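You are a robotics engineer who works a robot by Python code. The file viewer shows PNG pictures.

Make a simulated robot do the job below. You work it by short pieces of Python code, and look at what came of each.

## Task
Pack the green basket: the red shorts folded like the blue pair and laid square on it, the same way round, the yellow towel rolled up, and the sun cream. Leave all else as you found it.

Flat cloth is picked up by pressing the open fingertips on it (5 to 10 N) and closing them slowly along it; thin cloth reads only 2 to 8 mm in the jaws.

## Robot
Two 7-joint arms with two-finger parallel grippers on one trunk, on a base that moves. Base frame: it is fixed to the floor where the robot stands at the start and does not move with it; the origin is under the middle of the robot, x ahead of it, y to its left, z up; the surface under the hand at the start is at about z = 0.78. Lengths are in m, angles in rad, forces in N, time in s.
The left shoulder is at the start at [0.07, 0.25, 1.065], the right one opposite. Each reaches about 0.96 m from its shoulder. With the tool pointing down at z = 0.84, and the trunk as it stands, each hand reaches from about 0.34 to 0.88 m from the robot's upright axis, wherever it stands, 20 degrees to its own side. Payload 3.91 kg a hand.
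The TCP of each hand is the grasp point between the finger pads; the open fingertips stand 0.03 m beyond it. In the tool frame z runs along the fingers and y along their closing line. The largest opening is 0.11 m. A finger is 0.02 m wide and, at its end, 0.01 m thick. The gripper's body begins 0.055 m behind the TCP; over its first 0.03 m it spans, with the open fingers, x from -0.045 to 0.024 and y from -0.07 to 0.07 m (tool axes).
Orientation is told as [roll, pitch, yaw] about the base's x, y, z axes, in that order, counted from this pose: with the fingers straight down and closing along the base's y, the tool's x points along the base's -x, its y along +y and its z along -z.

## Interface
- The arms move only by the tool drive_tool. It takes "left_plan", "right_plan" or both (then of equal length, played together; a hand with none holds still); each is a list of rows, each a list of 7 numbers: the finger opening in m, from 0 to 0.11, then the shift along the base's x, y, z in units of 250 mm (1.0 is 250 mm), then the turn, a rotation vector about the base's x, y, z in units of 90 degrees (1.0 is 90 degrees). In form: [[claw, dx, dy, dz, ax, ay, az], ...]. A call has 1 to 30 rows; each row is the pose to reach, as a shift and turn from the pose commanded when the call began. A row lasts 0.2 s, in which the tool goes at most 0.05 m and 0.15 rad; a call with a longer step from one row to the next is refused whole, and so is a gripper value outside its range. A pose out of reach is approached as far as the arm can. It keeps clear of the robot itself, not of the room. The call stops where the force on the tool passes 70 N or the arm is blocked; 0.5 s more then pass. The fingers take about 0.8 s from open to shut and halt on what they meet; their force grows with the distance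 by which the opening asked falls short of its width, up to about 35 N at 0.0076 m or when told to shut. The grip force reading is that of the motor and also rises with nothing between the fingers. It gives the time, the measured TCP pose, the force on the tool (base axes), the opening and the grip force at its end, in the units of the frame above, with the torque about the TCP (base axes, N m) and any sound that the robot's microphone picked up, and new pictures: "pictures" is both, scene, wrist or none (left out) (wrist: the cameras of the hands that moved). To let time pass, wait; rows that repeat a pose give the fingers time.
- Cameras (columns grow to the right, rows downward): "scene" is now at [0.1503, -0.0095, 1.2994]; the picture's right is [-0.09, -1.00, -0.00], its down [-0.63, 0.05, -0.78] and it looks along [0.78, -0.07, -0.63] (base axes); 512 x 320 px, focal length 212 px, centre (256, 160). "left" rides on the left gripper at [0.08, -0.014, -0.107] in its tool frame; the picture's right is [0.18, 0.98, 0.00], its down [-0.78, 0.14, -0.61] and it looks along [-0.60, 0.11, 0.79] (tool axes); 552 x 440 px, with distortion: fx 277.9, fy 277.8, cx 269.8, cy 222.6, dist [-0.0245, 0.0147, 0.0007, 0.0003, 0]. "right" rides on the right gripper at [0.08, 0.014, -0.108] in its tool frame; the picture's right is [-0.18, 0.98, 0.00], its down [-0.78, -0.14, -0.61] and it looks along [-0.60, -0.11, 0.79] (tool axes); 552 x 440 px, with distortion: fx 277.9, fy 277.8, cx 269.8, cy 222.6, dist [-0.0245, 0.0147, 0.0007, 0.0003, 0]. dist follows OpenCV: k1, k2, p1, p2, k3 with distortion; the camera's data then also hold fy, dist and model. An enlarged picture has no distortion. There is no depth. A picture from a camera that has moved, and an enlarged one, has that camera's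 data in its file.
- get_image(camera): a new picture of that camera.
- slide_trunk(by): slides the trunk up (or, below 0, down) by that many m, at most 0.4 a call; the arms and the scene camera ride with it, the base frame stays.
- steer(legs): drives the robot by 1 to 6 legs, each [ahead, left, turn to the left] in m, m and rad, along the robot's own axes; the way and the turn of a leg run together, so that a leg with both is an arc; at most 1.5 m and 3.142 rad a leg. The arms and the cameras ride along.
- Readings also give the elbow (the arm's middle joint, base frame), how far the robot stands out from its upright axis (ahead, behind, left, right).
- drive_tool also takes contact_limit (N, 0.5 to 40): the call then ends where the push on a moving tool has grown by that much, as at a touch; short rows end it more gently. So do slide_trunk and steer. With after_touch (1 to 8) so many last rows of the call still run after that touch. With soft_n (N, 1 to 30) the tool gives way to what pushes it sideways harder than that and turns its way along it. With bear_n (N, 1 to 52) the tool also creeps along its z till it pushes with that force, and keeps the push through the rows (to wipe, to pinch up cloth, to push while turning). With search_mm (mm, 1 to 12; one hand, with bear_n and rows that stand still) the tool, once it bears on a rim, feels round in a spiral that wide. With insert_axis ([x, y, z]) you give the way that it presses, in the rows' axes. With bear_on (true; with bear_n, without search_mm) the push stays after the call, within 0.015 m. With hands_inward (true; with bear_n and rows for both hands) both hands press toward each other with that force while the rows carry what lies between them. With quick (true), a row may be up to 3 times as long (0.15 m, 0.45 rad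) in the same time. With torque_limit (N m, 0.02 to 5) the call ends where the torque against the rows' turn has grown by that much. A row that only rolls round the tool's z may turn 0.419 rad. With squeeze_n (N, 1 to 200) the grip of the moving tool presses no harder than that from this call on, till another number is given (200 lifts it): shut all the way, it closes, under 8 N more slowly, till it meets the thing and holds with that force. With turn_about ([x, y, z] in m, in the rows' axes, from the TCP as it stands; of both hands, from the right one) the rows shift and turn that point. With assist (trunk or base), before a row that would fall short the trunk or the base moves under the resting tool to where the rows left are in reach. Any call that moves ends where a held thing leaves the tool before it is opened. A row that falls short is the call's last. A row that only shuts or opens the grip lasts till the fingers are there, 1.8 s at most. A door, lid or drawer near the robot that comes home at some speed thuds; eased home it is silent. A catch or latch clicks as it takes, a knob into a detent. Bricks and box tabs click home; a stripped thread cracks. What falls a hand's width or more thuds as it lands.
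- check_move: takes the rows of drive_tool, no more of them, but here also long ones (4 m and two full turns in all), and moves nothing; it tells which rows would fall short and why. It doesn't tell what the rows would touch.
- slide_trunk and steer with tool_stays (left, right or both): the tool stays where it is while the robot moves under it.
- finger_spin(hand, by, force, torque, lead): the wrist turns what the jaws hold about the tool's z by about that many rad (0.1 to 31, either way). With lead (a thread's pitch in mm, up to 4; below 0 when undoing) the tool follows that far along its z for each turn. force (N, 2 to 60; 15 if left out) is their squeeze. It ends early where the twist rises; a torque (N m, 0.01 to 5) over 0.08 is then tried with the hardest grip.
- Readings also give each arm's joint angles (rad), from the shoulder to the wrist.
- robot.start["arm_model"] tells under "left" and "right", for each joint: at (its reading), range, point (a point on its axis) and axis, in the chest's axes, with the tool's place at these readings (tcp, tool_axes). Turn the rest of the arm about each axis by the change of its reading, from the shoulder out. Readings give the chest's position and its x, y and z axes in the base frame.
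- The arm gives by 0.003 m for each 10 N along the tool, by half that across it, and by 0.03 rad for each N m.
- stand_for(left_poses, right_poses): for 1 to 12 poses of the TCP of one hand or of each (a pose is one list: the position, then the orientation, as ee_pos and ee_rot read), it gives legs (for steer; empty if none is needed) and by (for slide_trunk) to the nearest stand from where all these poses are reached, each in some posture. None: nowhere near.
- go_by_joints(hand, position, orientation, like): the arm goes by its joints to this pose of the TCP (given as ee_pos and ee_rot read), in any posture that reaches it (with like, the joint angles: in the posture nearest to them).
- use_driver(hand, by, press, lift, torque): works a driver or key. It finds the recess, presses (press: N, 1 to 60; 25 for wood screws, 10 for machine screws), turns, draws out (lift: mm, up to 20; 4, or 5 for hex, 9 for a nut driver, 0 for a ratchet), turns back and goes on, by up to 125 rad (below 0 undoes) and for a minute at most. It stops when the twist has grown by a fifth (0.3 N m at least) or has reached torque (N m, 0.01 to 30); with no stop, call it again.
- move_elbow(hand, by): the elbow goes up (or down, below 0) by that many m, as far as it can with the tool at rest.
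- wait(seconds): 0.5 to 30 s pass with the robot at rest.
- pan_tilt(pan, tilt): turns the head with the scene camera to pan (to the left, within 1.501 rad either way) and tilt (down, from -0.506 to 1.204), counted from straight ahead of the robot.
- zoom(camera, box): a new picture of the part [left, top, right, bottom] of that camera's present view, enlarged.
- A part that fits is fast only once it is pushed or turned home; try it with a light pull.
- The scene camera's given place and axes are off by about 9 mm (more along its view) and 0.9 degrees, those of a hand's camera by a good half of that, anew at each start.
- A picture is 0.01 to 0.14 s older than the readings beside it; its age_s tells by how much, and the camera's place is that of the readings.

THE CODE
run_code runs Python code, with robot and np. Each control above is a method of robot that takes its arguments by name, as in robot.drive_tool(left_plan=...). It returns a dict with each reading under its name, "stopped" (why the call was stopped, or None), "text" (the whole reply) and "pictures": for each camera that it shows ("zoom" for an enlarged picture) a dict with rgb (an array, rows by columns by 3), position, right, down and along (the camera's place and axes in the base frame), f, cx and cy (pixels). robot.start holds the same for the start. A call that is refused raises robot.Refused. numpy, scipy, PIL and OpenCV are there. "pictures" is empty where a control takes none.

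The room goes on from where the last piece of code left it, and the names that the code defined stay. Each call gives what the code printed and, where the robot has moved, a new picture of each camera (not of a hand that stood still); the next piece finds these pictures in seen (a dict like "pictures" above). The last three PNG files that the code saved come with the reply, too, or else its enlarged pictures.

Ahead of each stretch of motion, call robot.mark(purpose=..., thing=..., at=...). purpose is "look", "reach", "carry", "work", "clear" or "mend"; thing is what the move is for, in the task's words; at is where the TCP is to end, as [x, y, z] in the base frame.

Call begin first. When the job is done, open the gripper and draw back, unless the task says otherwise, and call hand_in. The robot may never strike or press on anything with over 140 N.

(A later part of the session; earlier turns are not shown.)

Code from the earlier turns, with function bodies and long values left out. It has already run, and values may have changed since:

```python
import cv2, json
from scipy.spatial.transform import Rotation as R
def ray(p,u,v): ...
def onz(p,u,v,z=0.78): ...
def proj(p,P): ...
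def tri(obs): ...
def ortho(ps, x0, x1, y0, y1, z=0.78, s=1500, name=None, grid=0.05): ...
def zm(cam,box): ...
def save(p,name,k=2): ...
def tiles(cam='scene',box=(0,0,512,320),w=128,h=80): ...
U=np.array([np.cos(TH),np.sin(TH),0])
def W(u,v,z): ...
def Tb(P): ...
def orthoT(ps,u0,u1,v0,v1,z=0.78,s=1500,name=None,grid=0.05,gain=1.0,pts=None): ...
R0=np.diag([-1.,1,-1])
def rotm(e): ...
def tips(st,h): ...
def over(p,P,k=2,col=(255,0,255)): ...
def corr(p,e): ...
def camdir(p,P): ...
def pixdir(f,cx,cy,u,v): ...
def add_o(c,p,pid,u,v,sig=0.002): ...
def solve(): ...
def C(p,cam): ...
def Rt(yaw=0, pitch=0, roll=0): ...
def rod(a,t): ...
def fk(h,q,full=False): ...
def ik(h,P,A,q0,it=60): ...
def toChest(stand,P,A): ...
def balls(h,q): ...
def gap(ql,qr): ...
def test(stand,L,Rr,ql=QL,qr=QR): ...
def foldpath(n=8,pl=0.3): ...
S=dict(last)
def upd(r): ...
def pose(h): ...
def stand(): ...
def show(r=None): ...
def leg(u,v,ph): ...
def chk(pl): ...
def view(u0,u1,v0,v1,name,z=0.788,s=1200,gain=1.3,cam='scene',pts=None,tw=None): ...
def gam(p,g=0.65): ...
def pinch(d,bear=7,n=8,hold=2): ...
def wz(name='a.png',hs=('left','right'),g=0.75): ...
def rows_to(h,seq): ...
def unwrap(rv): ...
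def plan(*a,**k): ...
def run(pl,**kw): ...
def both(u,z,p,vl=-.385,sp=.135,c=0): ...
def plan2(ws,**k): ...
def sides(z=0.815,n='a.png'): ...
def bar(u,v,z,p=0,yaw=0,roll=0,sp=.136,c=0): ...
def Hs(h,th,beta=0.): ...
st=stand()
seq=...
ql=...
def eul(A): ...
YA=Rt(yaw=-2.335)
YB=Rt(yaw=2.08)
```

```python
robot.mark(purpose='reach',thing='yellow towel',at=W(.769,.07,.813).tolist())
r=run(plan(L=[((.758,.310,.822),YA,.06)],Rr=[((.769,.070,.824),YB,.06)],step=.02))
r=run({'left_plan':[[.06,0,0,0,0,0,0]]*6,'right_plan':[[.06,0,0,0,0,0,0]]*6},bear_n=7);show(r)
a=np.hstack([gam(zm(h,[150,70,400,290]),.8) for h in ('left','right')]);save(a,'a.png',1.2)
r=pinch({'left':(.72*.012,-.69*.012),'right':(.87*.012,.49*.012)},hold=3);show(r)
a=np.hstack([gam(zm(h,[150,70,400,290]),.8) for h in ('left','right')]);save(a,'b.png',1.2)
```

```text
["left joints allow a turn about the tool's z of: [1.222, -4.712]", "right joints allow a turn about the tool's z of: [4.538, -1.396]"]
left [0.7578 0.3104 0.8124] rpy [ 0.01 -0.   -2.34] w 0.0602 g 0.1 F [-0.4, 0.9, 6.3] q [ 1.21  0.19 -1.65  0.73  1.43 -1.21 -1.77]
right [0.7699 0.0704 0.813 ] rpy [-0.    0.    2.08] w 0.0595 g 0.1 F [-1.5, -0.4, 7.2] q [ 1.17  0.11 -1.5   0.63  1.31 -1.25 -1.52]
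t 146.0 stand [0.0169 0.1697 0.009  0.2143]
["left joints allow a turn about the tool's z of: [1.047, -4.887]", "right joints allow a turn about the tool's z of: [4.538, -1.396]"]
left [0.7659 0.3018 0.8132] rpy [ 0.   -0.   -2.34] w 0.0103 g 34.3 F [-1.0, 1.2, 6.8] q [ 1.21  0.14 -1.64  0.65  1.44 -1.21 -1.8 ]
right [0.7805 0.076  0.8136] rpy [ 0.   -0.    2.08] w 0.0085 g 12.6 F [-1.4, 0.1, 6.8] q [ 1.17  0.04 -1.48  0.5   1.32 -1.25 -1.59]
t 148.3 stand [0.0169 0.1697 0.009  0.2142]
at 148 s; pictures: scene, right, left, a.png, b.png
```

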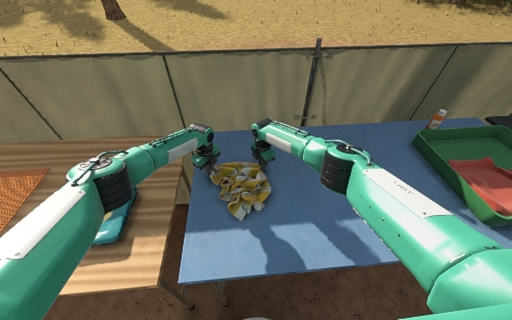

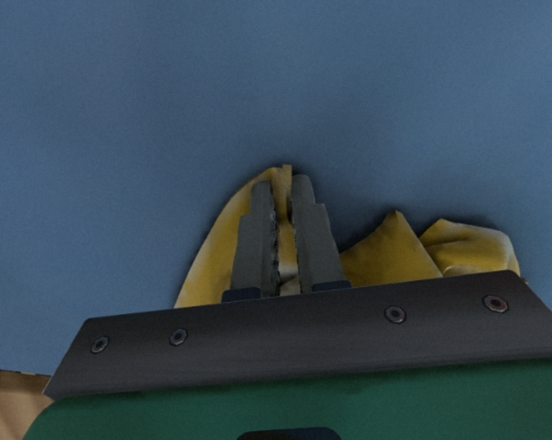

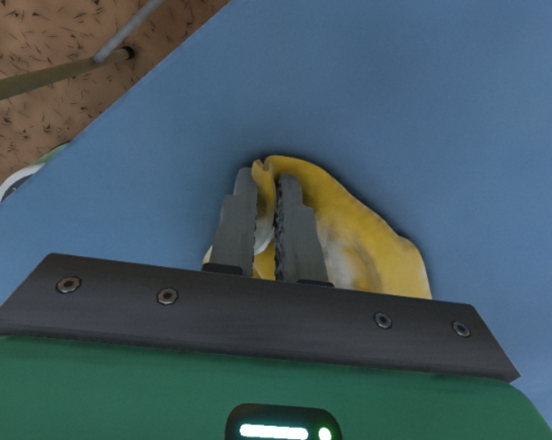

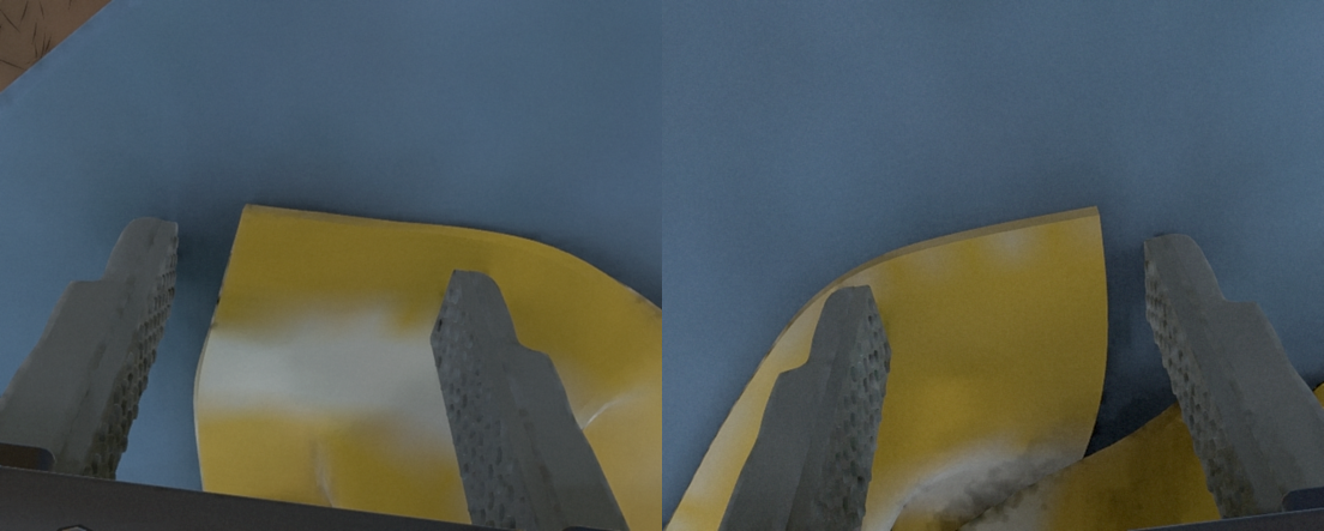

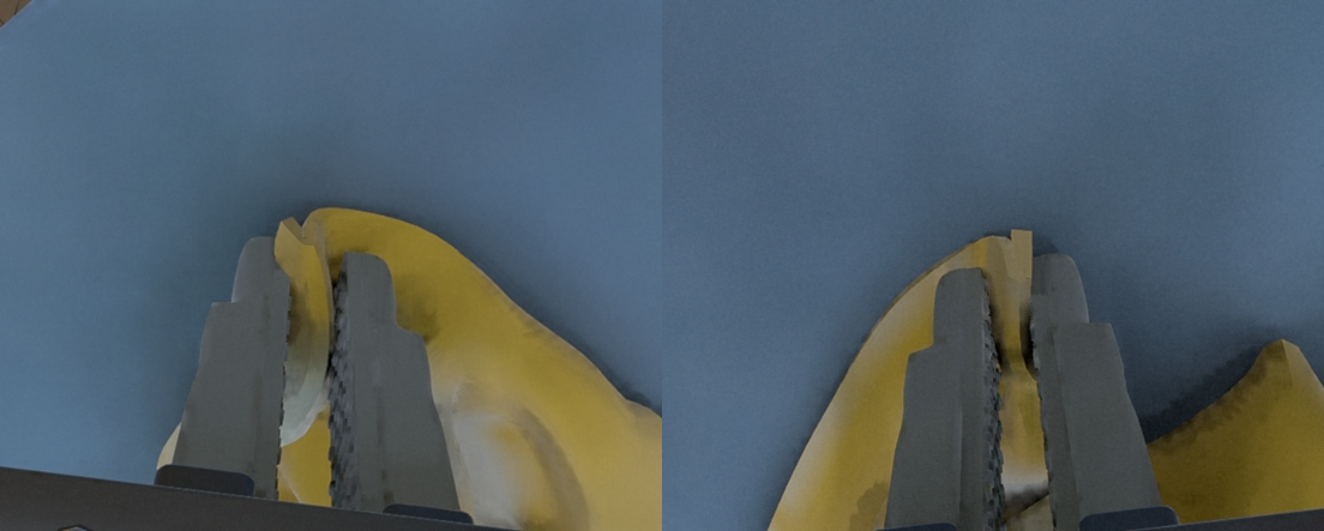

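```python
def spin(u,vc,z,d,th,beta,c=0):
    out=[]
    for h,s in(('left',1),('right',-1)):
        A=Hs(h,th,beta);P=W(u,vc+s*d/2,z)-0.03*A[:,2];out.append((tuple(Tb(P)),A,c))
    return out
pl=plan2([spin(.765,.188,.83,.228,.85,1.5),spin(.72,.18,.95,.235,.5,1.05),spin(.66,.172,1.08,.24,.25,.6),spin(.63,.17,1.17,.24,.1,.25)],step=.04,rot=.13)
if chk(pl):
    robot.mark(purpose='carry',thing='yellow towel',at=W(.63,.32,1.40).tolist())
    r=run(pl);show(r)
    r=upd(robot.slide_trunk(by=0.2));show(r)
    save(gam(zm('scene',[130,70,380,300]),.8),'a.png',2)
```

```text
15 rows: every row is in reach
["left joints allow a turn about the tool's z of: [0.524, -5.934]", "right joints allow a turn about the tool's z of: [5.934, -0.524]"]
left [0.6302 0.3193 1.1738] rpy [ 1.31 -0.11 -3.12] w 0.0073 g 23.8 F [-0.3, -1.5, -0.9] q [ 1.    0.81 -0.88  1.66  2.29 -1.05 -2.55]
right [0.6293 0.0207 1.1747] rpy [-1.32 -0.09  3.11] w 0.0065 g 6.0 F [0.5, 2.3, -1.5] q [ 0.91  0.81 -0.75  1.68  2.22 -1.09 -2.52]
t 152.2 stand [0.0169 0.1697 0.009  0.2147]
left [0.631  0.319  1.3722] rpy [ 1.31 -0.11 -3.12] w 0.0073 g 23.8 F [-0.5, -1.3, -0.7] q [ 1.    0.81 -0.89  1.66  2.29 -1.05 -2.56]
right [0.6303 0.0207 1.3727] rpy [-1.31 -0.09  3.11] w 0.0065 g 5.8 F [0.0, 2.2, -1.9] q [ 0.9   0.81 -0.75  1.68  2.22 -1.09 -2.52]
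t 155.5 stand [0.0169 0.1697 0.009  0.4152]
at 156 s; pictures: scene, right, left, a.png
```

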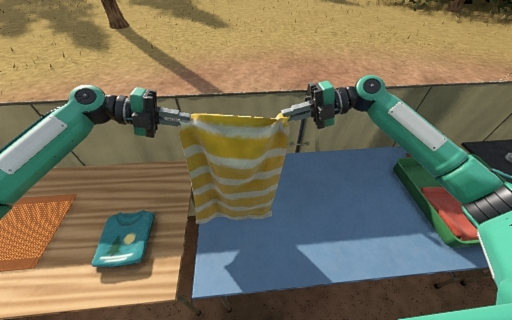

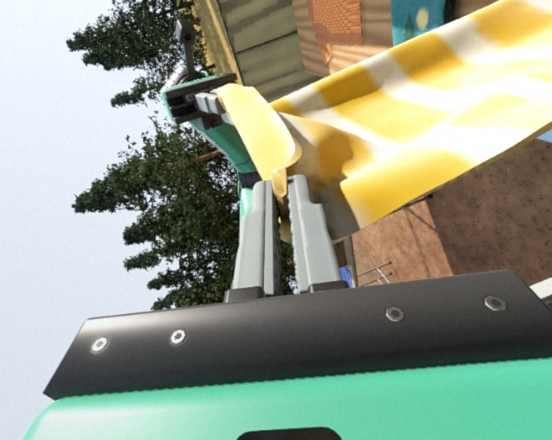

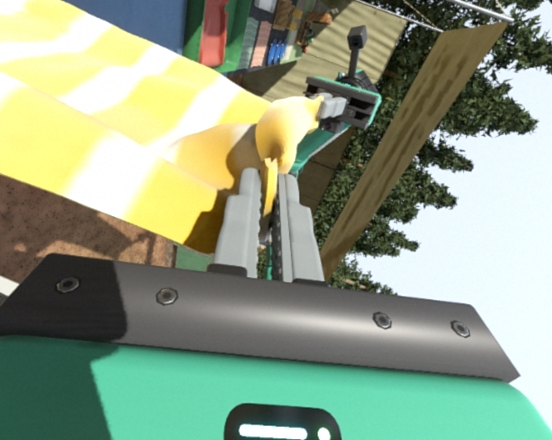

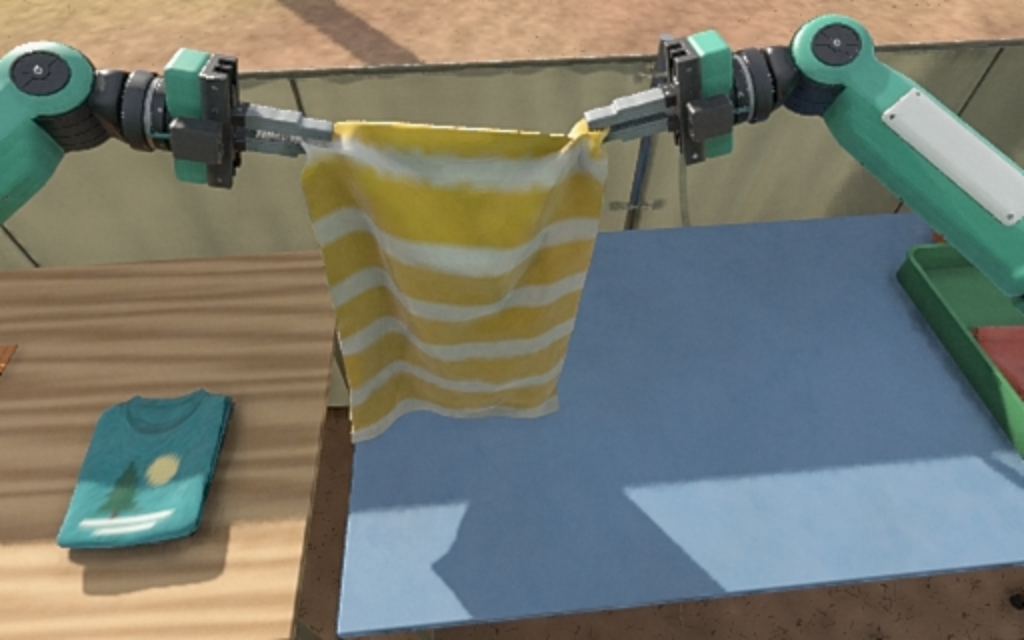

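```python
def grips(n='a.png'):
    a=np.hstack([gam(zm('scene',b),.8) for b in GB]);b=np.hstack([zm(h,[170,70,390,260])['rgb'] for h in('left','right')])
    b=cv2.resize(b,(a.shape[1],int(b.shape[0]*a.shape[1]/b.shape[1])));save(np.vstack([a,b]),n,1.3)
GB=[[160,95,240,145],[240,95,320,145]];grips()
ps=C(seen['scene'],'scene')
def onu(p,x,y,u):
    d=ray(p,x,y);return Tb(p['position']+d*(u-p['position']@U)/(d@U))
for x,y in[(181,129),(290,126),(197,223),(272,215)]: print(onu(ps,x,y,0.625))
```

```text
[0.625  0.3198 1.3465]
[0.625  0.0224 1.3347]
[0.625  0.3798 0.8263]
[0.625  0.0444 0.8378]
at 159 s; pictures: a.png
```

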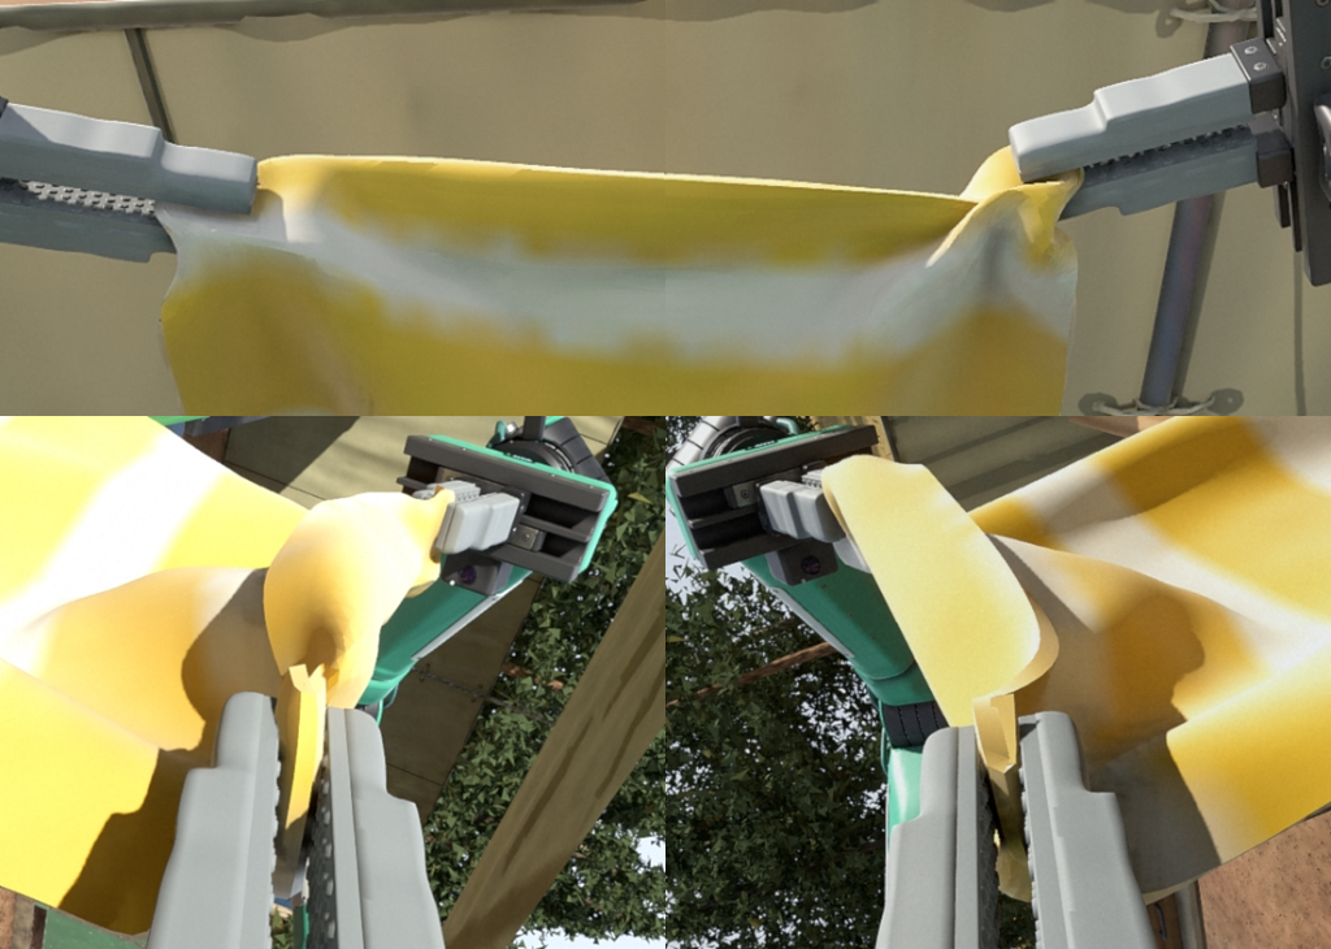

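```python
robot.mark(purpose='carry',thing='yellow towel',at=W(.63,-.05,1.37).tolist())
r=upd(robot.steer(legs=[leg(0.017,-0.2,0.0)]));show(r)
vc=(Tb(pose('left')[0])[1]+Tb(pose('right')[0])[1])/2;print(vc)
pl=plan2([spin(.62,vc,1.365,.232,.8,.15),spin(.62,vc,1.365,.226,1.7,.12),spin(.62,vc,1.365,.222,2.6,.12)],rot=.14)
if chk(pl):
    robot.mark(purpose='work',thing='yellow towel',at=W(.62,vc+.14,1.365).tolist())
    r=run(pl);show(r)
    GB=[[160,95,240,145],[240,95,320,145]];grips()
    save(gam(zm('scene',[130,70,380,260]),.8),'b.png',2)
```

```text
left [ 0.6332 -0.0504  1.3726] rpy [ 1.31 -0.1  -3.12] w 0.0073 g 23.4 F [-0.3, -1.3, -0.8] q [ 1.    0.81 -0.88  1.66  2.29 -1.05 -2.56]
right [ 0.6297 -0.3495  1.3737] rpy [-1.32 -0.09  3.1 ] w 0.0065 g 5.2 F [0.1, 2.0, -1.5] q [ 0.9   0.81 -0.75  1.68  2.22 -1.09 -2.52]
t 161.5 stand [ 0.0167 -0.1885  0.007   0.4151]
-0.1999314158095195
20 rows: every row is in reach
["left joints allow a turn about the tool's z of: [3.142, -3.491]", "right joints allow a turn about the tool's z of: [3.491, -3.142]"]
left [ 0.6201 -0.0571  1.3689] rpy [-1.43 -0.53 -0.07] w 0.0073 g 23.1 F [-0.3, 0.1, -0.6] q [ 0.99  0.86 -0.98  1.7   2.5  -0.92 -0.23]
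right [ 0.6197 -0.339   1.3687] rpy [ 1.44 -0.54  0.07] w 0.0065 g 5.2 F [0.0, 0.6, -0.7] q [ 0.97  0.88 -0.95  1.69  2.52 -0.95 -0.25]
t 166.5 stand [ 0.0167 -0.1883  0.007   0.4158]
at 169 s; pictures: scene, right, left, a.png, b.png
```

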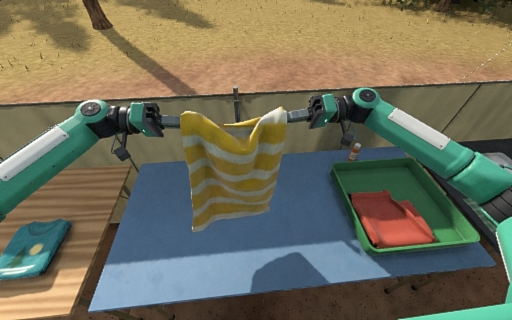

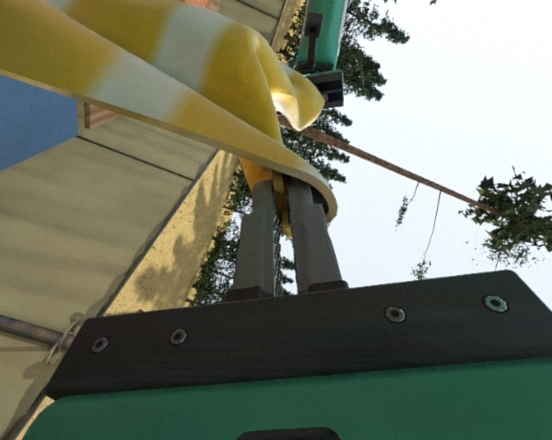

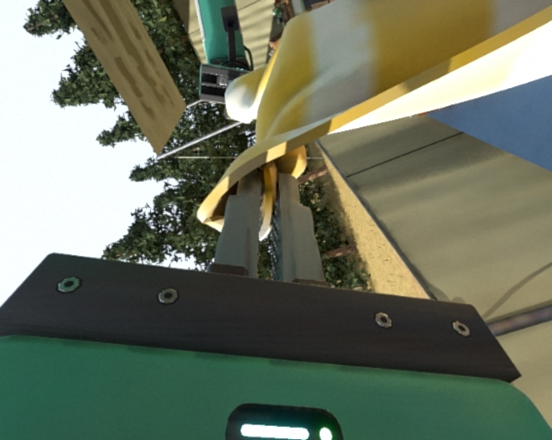

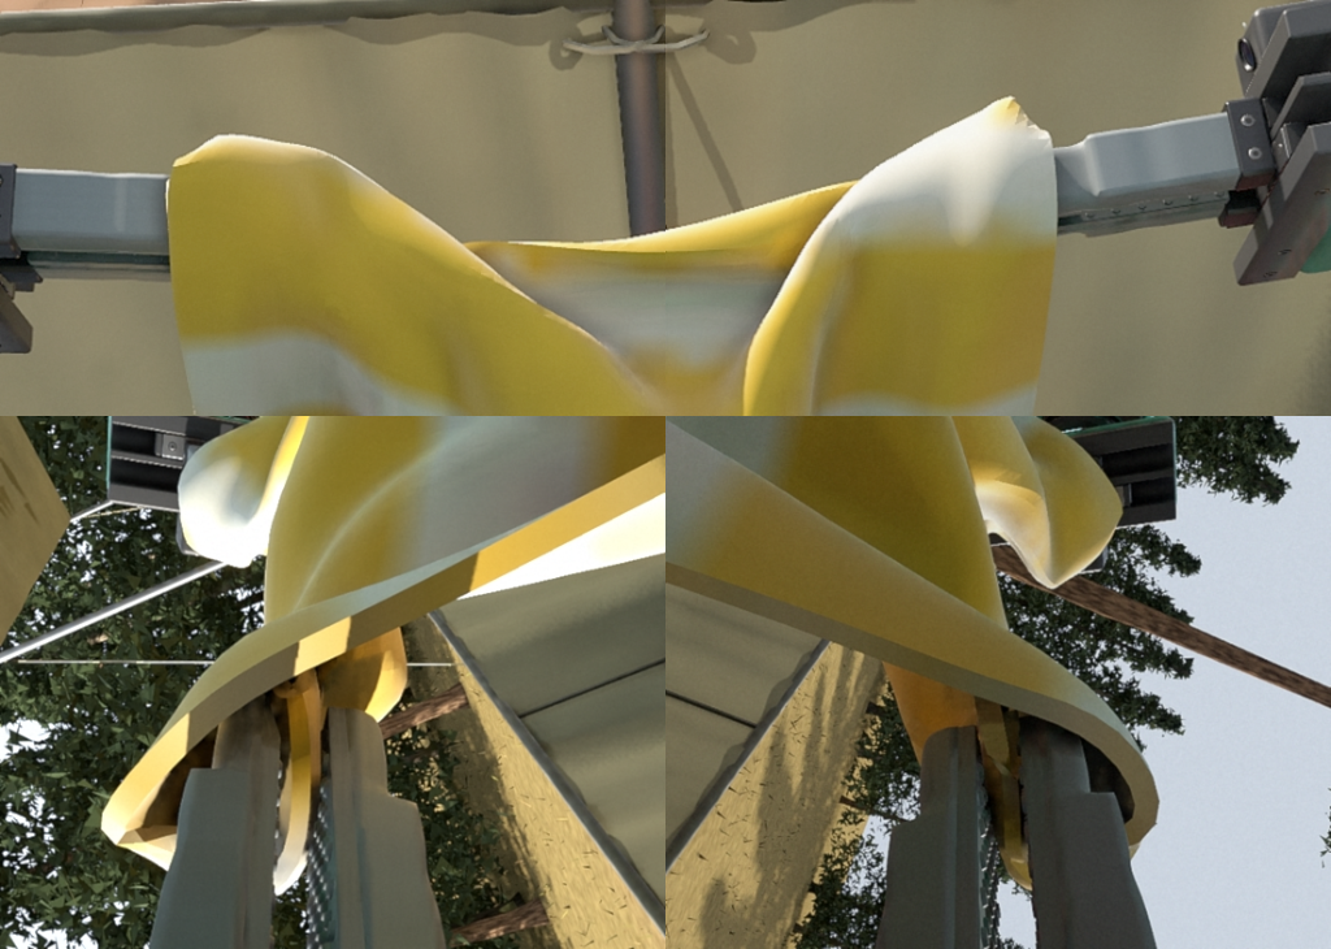

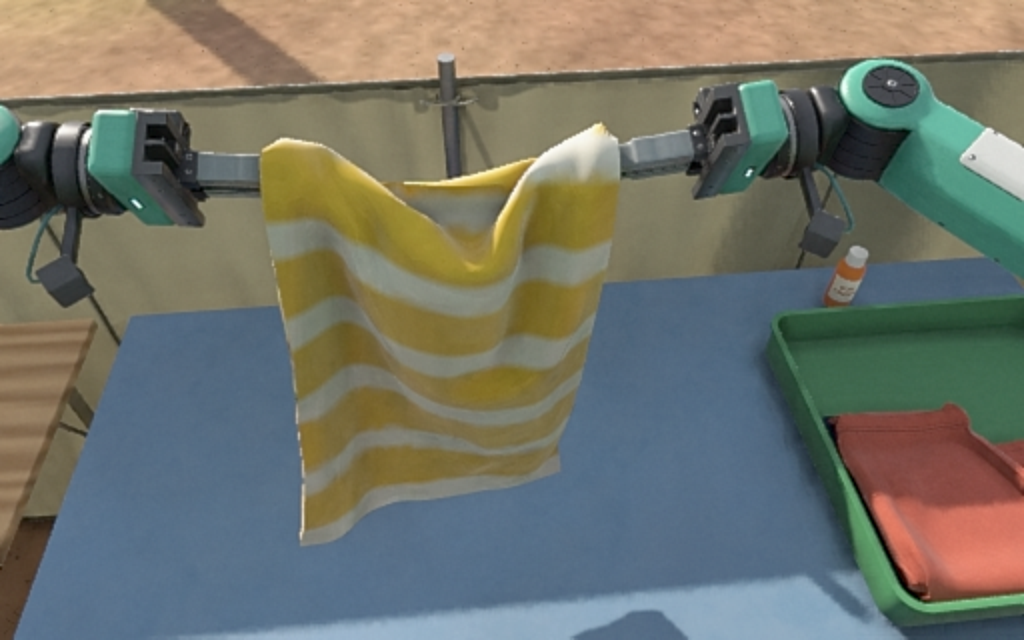

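```python
def laypath(dz=0,du=0):
    return [spin(.70+du,vc,1.37+dz,.232,1.3,.15),spin(.80+du,vc,1.36+dz,.238,.3,.3),spin(.83+du,vc,1.32+dz,.238,.2,.35),spin(.62+du,vc,1.06+dz,.238,.2,.5),spin(.40+du,vc,.82+dz,.238,.2,.65)]
def spinpath(u0=.42,dz=0,du=0,t1=5.9): return [spin(u0+du+.022*t,vc,.805+dz,.23,t,.65) for t in np.linspace(.5,t1,6)]
for dz,du in [(0,0),(0.2,0),(0.3,0),(0,.1),(.2,.1)]:
    ws=laypath(0,0)[:3]+laypath(dz,du)[3:]+spinpath(dz=dz,du=du)
    pl={h+'_plan':None for h in('left','right')}
    for i,h in enumerate(('left','right')):
        v=np.array(rows_to(h,[(W(*w[i][0]),w[i][1]) for w in ws]));v[:,4:]=unwrap(v[:,4:]);pl[h+'_plan']=v.tolist()
    try: print(dz,du,robot.check_move(**pl)['text'])
    except robot.Refused as e: print(dz,du,e)
for dz in (.1,.25,.415):
    q=np.array([1.0,.81,-.88,1.66,2.29,-1.05,-2.55]);print(dz)
    for w in laypath()[2:]+spinpath():
        q,e=ik('left',*toChest([.017,vc,0,dz],W(*w[0][0]),w[0][1]),q);print(round(e,3),q.round(2))
```

```text
0 0 left hand would fall short: row 5 (row 5: joint 7 at its end (1 is at the shoulder); short by 0.014 m and 0.0 rad; another posture of the arm reaches the last pose; with assist the robot looks for a place from which the rows are in reach)
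right hand would fall short: row 5 (row 5: joint 7 at its end (1 is at the shoulder); short by 0.035 m and 0.017 rad; another posture of the arm reaches the last pose; with assist the robot looks for a place from which the rows are in reach)
0.2 0 every row is in reach
0.3 0 every row is in reach
0 0.1 left hand would fall short: row 5, 6, 11 (row 5: joint 7 at its end (1 is at the shoulder); short by 0.075 m and 0.052 rad; the last pose is in reach with the trunk moved by -0.1 m; with assist the robot looks for a place from which the rows are in reach)
right hand would fall short: row 5, 6, 11 (row 5: joint 7 at its end (1 is at the shoulder); short by 0.101 m and 0.052 rad; the last pose is in reach with the trunk moved by -0.1 m; with assist the robot looks for a place from which the rows are in reach)
0.2 0.1 every row is in reach
0.1
0.008 [ 1.82  0.18 -0.98  0.2   2.23 -1.69 -2.6 ]
0.0 [ 1.17  0.86 -1.01  1.72  2.14 -1.11 -2.26]
0.0 [ 0.71  1.14 -1.26  2.23  1.67 -0.65 -2.24]
0.0 [ 0.73  1.08 -1.27  2.13  1.71 -0.68 -1.99]
0.0 [ 0.81  1.05 -1.31  2.07  1.78 -0.68 -0.96]
0.0 [ 0.9   1.03 -1.39  2.    1.86 -0.68  0.07]
0.0 [ 1.01  1.   -1.49  1.94  1.95 -0.66  1.09]
0.0 [ 1.14  0.96 -1.63  1.87  2.08 -0.63  2.08]
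0.0 [ 1.34  0.91 -1.87  1.79  2.32 -0.56  2.99]
0.25
0.0 [ 1.52  0.34 -0.97  0.59  2.23 -1.51 -2.63]
0.0 [ 0.94  0.83 -1.05  1.65  2.09 -1.01 -2.51]
0.0 [ 0.49  0.98 -1.29  1.92  1.72 -0.55 -2.59]
0.0 [ 0.53  0.92 -1.29  1.81  1.79 -0.59 -2.36]
0.0 [ 0.63  0.9  -1.39  1.76  1.89 -0.57 -1.33]
0.0 [ 0.77  0.88 -1.52  1.7   2.03 -0.54 -0.33]
0.0 [ 0.92  0.84 -1.7   1.63  2.24 -0.5   0.62]
0.0 [ 1.08  0.79 -1.9   1.56  2.53 -0.47  1.51]
0.0 [ 1.22  0.71 -2.09  1.49  2.85 -0.47  2.36]
0.415
0.0 [ 1.3   0.34 -0.98  0.6   2.23 -1.44 -2.83]
0.0 [ 0.73  0.71 -1.07  1.39  2.09 -0.97 -2.83]
0.006 [ 0.04  0.58 -0.73  1.44  1.57 -0.86 -2.99]
0.0 [ 0.11  0.51 -0.73  1.3   1.61 -0.9  -2.78]
0.0 [ 0.17  0.49 -0.75  1.24  1.64 -0.92 -1.72]
0.0 [ 0.23  0.48 -0.77  1.17  1.67 -0.93 -0.66]
0.0 [ 0.3   0.46 -0.81  1.09  1.71 -0.94  0.4 ]
0.0 [ 0.36  0.44 -0.85  1.01  1.77 -0.95  1.45]
0.0 [ 0.44  0.41 -0.9   0.91  1.83 -0.96  2.49]
at 170 s; pictures: scene
```

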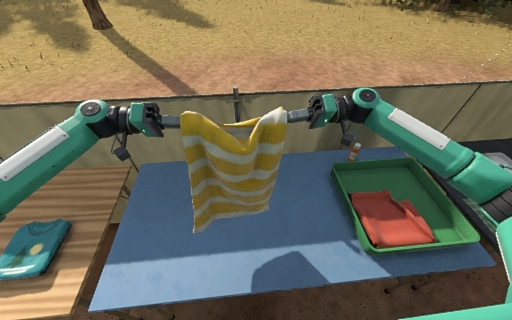

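```python
def spin(u,vc,z,d,th,beta,c=0,toe=0):
    out=[]
    for h,s in(('left',1),('right',-1)):
        A=R.from_euler('z',s*toe).as_matrix()@Hs(h,th,beta);P=W(u,vc+s*d/2,z)-0.03*A[:,2];out.append((tuple(Tb(P)),A,c))
    return out
pl=plan2([spin(.72,vc,1.37,.232,1.3,.15,toe=.15),spin(.86,vc,1.365,.238,.4,.25,toe=.4),spin(.905,vc,1.345,.238,.3,.3,toe=.5),spin(.88,vc,1.30,.238,.25,.32,toe=.45),spin(.66,vc,1.07,.238,.2,.5,toe=.15)],step=.03,rot=.14)
if chk(pl):
    robot.mark(purpose='mend',thing='yellow towel',at=W(.66,vc+.145,1.085).tolist())
    r=run(pl);show(r)
    r=upd(robot.slide_trunk(by=-0.22,tool_stays='both'));show(r)
    save(gam(zm('scene',[130,70,380,260]),.8),'b.png',2)
```

```text
31 rows: every row is in reach
["left joints allow a turn about the tool's z of: [0.349, -6.109]", "right joints allow a turn about the tool's z of: [6.109, -0.349]"]
left [ 0.6558 -0.0558  1.0838] rpy [ 1.06 -0.18 -2.89] w 0.007 g 22.5 F [0.1, -0.6, -1.1] q [ 0.64  0.61 -0.84  1.37  1.86 -0.96 -2.66]
right [ 0.6557 -0.3457  1.0855] rpy [-1.06 -0.18  2.9 ] w 0.0063 g 5.6 F [0.3, 0.9, -1.5] q [ 0.62  0.64 -0.81  1.37  1.88 -0.99 -2.69]
t 178.0 stand [ 0.0167 -0.1883  0.007   0.415 ]
left [ 0.6554 -0.0559  1.0845] rpy [ 1.07 -0.18 -2.9 ] w 0.007 g 22.6 F [-0.2, 0.1, -0.9] q [ 0.9   0.74 -0.81  1.66  1.85 -1.07 -2.22]
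right [ 0.6557 -0.3453  1.0856] rpy [-1.07 -0.18  2.9 ] w 0.0063 g 5.1 F [0.1, 1.0, -1.5] q [ 0.88  0.77 -0.78  1.66  1.88 -1.09 -2.25]
t 182.1 stand [ 0.0167 -0.1883  0.007   0.1982]
at 183 s; pictures: scene, right, left, b.png
```

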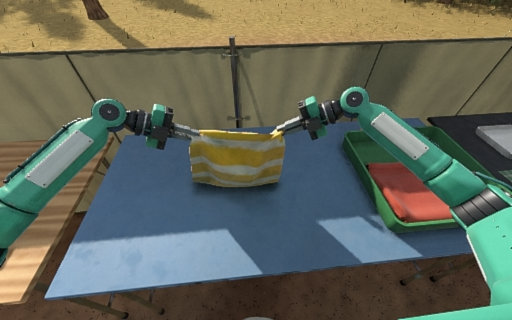

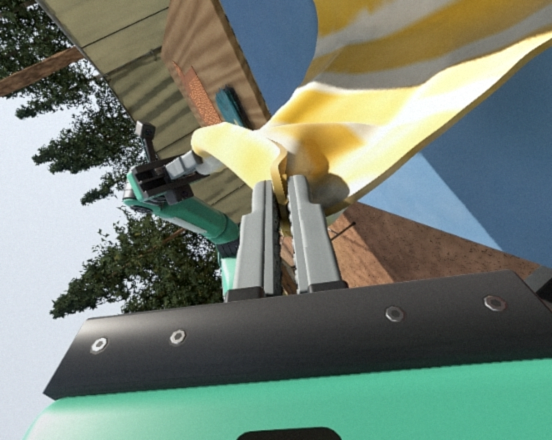

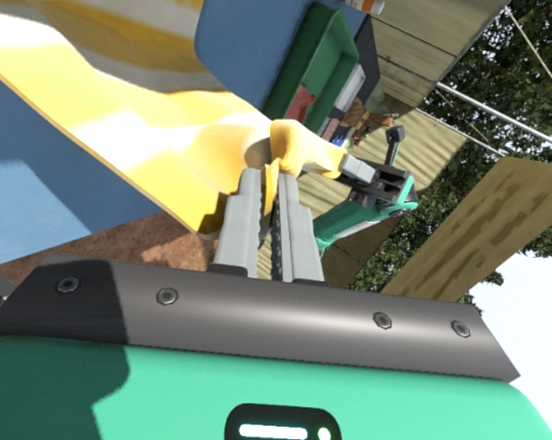

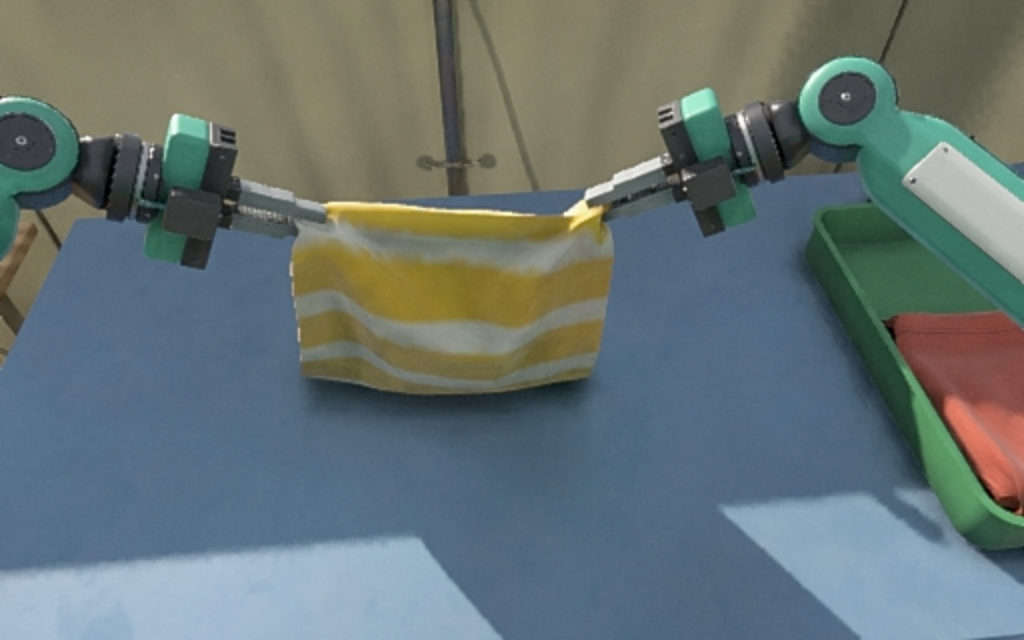

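```python
pl=plan2([spin(.52,vc,.945,.238,.2,.6,toe=.05),spin(.405,vc,.845,.238,.2,.65),spin(.395,vc,.818,.238,.2,.65),spin(.42,vc,.806,.236,.4,.65)],step=.028,rot=.14)
def roll_view(u0=.33,u1=.98,z=.787):
    view(u0,u1,vc-.28,vc+.28,'a.png',z=z,s=1500,tw=(88,55))
    save(np.hstack([zm(h,[120,40,440,296])['rgb'] for h in('left','right')]),'b.png',1.3)
if chk(pl):
    robot.mark(purpose='work',thing='yellow towel',at=W(.42,vc+.142,.824).tolist())
    r=run(pl);show(r)
    roll_view()
```

```text
16 rows: every row is in reach
["left joints allow a turn about the tool's z of: [0.698, -5.236]", "right joints allow a turn about the tool's z of: [5.411, -0.698]"]
left [ 0.4201 -0.0583  0.8245] rpy [ 0.88 -0.31 -2.9 ] w 0.007 g 22.9 F [-0.5, 0.5, -0.3] q [ 0.36  0.92 -1.01  1.96  1.6  -0.75 -2.27]
right [ 0.4198 -0.3419  0.8238] rpy [-0.88 -0.31  2.89] w 0.0063 g 4.7 F [0.1, 0.4, -1.5] q [ 0.33  0.96 -0.97  1.96  1.63 -0.75 -2.31]
t 186.2 stand [ 0.0167 -0.1883  0.007   0.1952]
at 186 s; pictures: scene, right, left, a.png, b.png
```

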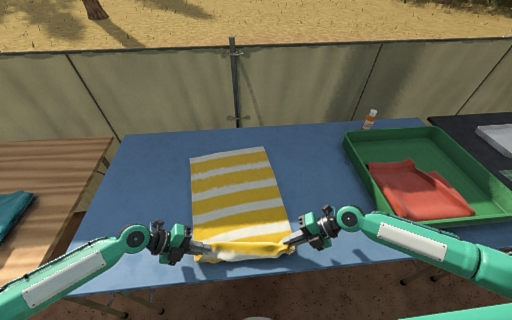

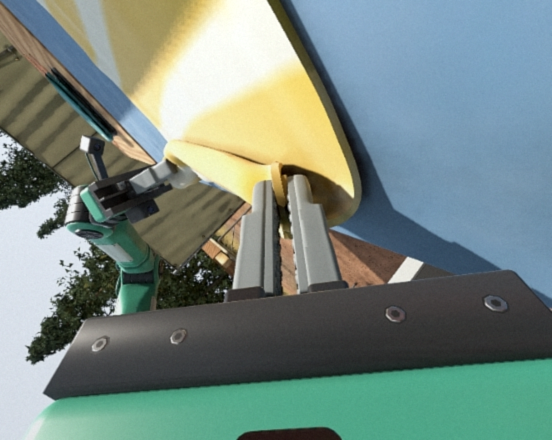

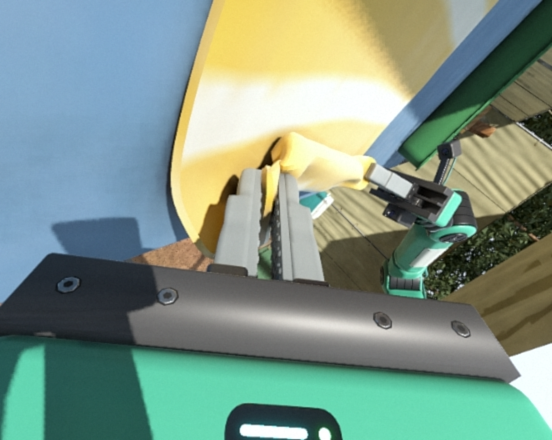

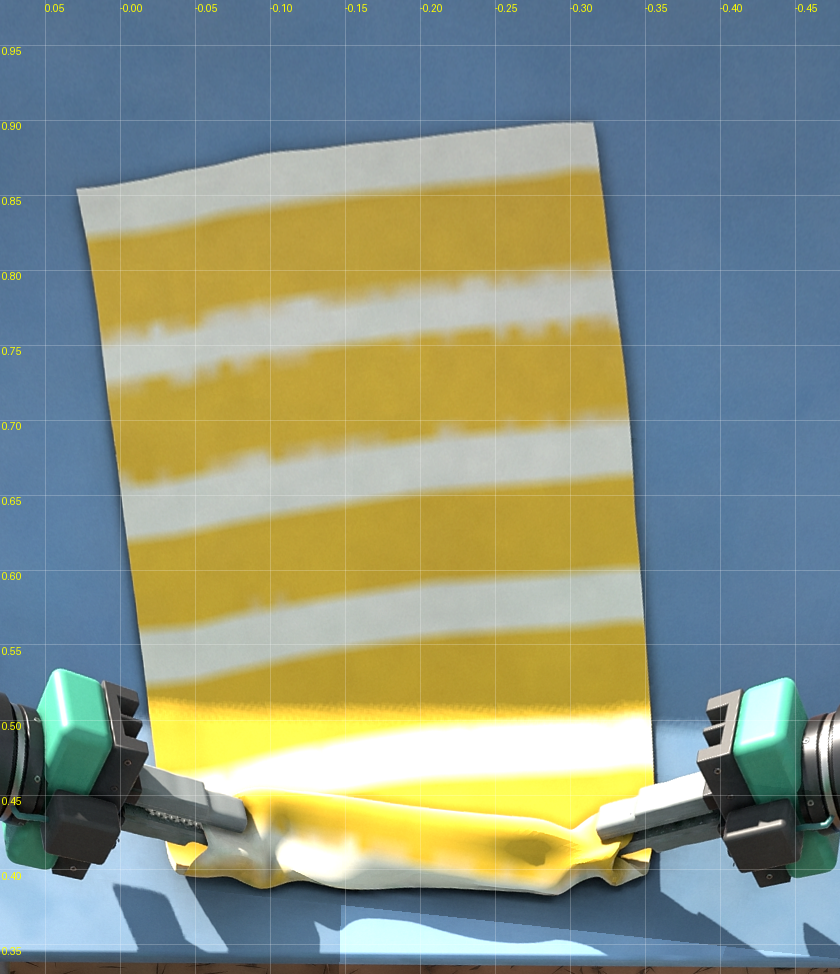

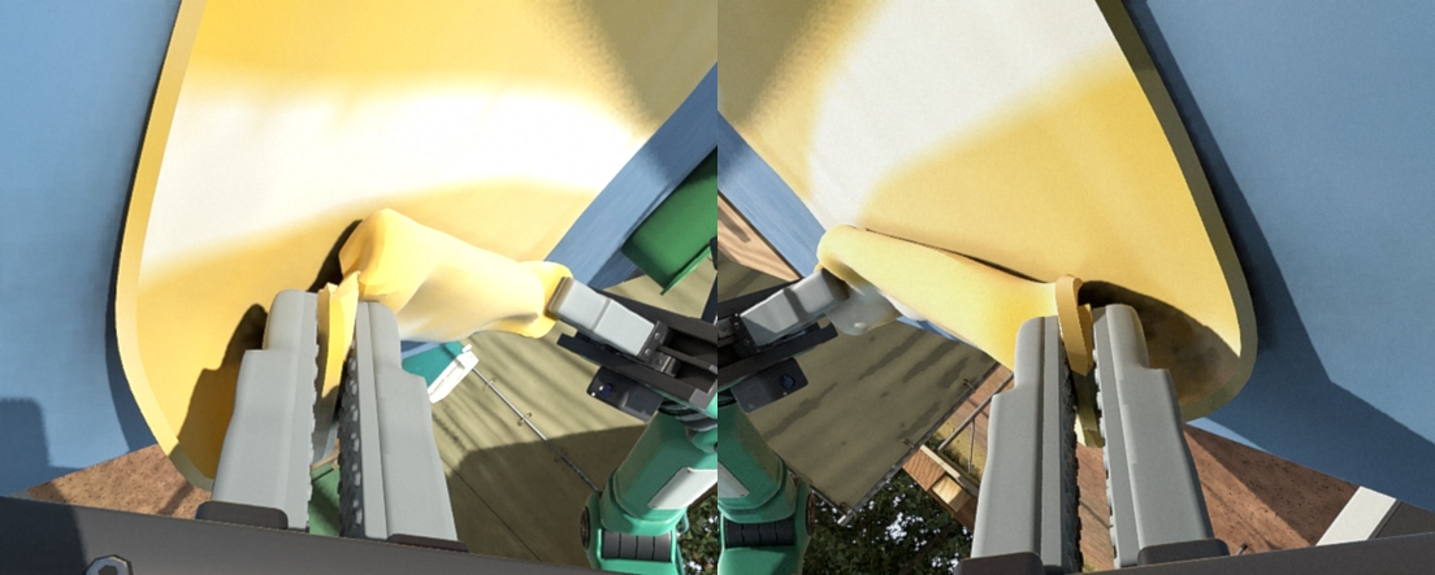

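```python
def spin(u,vc,z,d,th,beta,c=0,toe=0,yaw=0):
    out=[]
    for h,s in(('left',1),('right',-1)):
        A=R.from_euler('z',s*toe+yaw).as_matrix()@Hs(h,th,beta);P=W(u-s*d/2*np.sin(yaw),vc+s*d/2*np.cos(yaw),z)-0.03*A[:,2];out.append((tuple(Tb(P)),A,c))
    return out
pl=plan2([spin(.43,vc+.001,.806,.236,1.1,.65,yaw=.04),spin(.444,vc+.003,.806,.236,1.9,.65,yaw=.07),spin(.46,vc+.005,.806,.236,2.7,.65,yaw=.09)],rot=.14)
if chk(pl):
    r=run(pl);show(r)
    roll_view(u1=.65)
```

```text
19 rows: every row is in reach
["left joints allow a turn about the tool's z of: [2.967, -2.793]", "right joints allow a turn about the tool's z of: [3.84, -2.793]"]
left [ 0.4472 -0.0536  0.8234] rpy [-0.87 -0.34 -0.19] w 0.0067 g 21.9 F [0.1, -0.9, 0.0] q [ 0.38  0.92 -1.    1.93  1.58 -0.71  0.1 ]
right [ 0.4725 -0.336   0.8243] rpy [ 0.87 -0.35  0.37] w 0.0065 g 5.5 F [-0.6, 1.4, -0.7] q [ 0.52  0.89 -1.08  1.8   1.78 -0.85 -0.14]
t 190.6 stand [ 0.0167 -0.1883  0.007   0.1959]
at 191 s; pictures: scene, right, left, a.png, b.png
```

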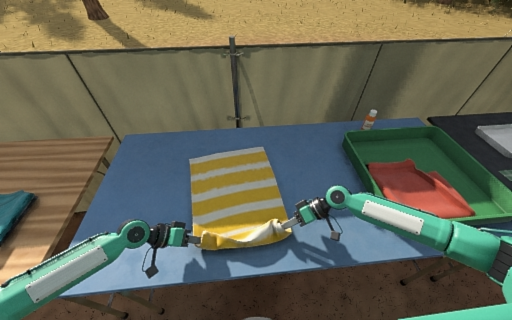

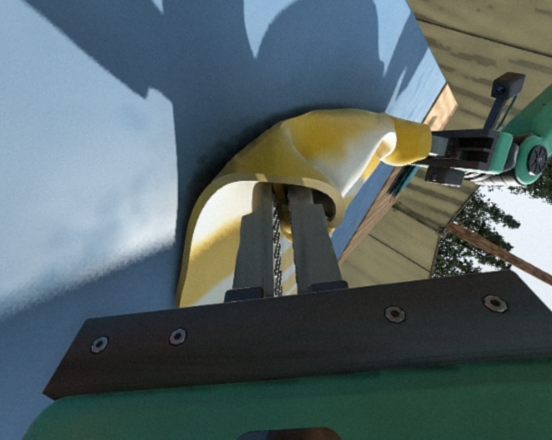

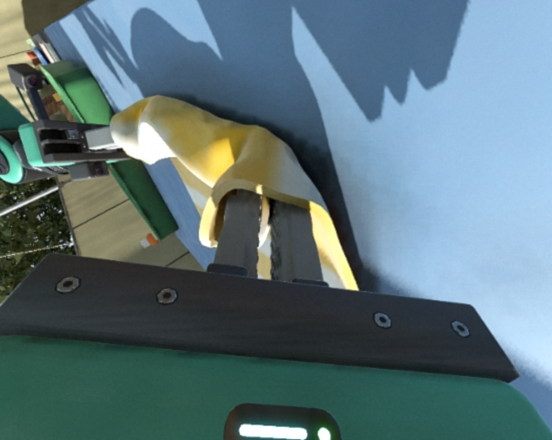

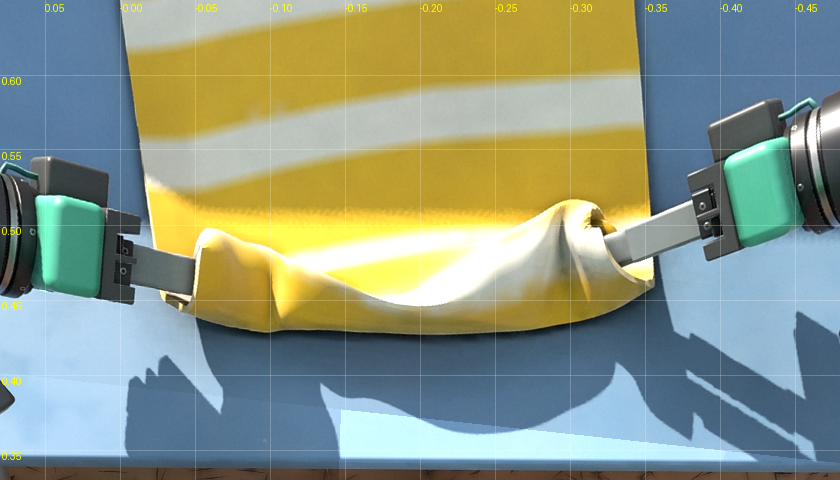

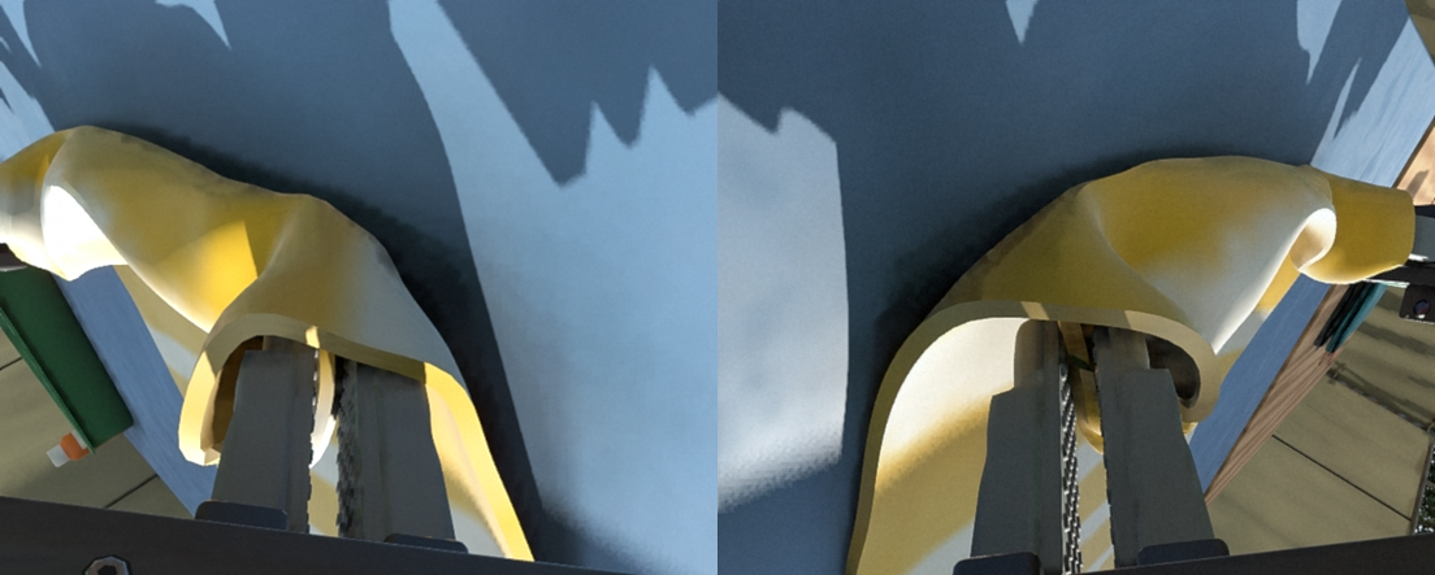

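```python
pl=plan2([spin(.482,vc+.007,.808,.238,3.5,.57,yaw=.09),spin(.505,vc+.009,.808,.238,4.3,.54,yaw=.09)],rot=.14)
if chk(pl):
    r=run(pl);show(r)
    roll_view(u1=.7)
```

```text
13 rows: every row is in reach
["left joints allow a turn about the tool's z of: [4.363, -2.269]", "right joints allow a turn about the tool's z of: [2.269, -4.363]"]
left [ 0.4912 -0.0464  0.8237] rpy [-0.59  0.9   0.95] w 0.0065 g 21.4 F [0.0, 0.0, 0.1] q [ 0.44  0.88 -1.    1.77  1.87 -0.72  1.43]
right [ 0.5185 -0.3358  0.8221] rpy [ 0.59  0.9  -0.78] w 0.0063 g 5.0 F [-0.1, 0.2, 0.5] q [ 0.64  0.84 -1.17  1.62  2.06 -0.86  1.23]
t 194.5 stand [ 0.0167 -0.1883  0.007   0.1959]
at 195 s; pictures: scene, right, left, a.png, b.png
```

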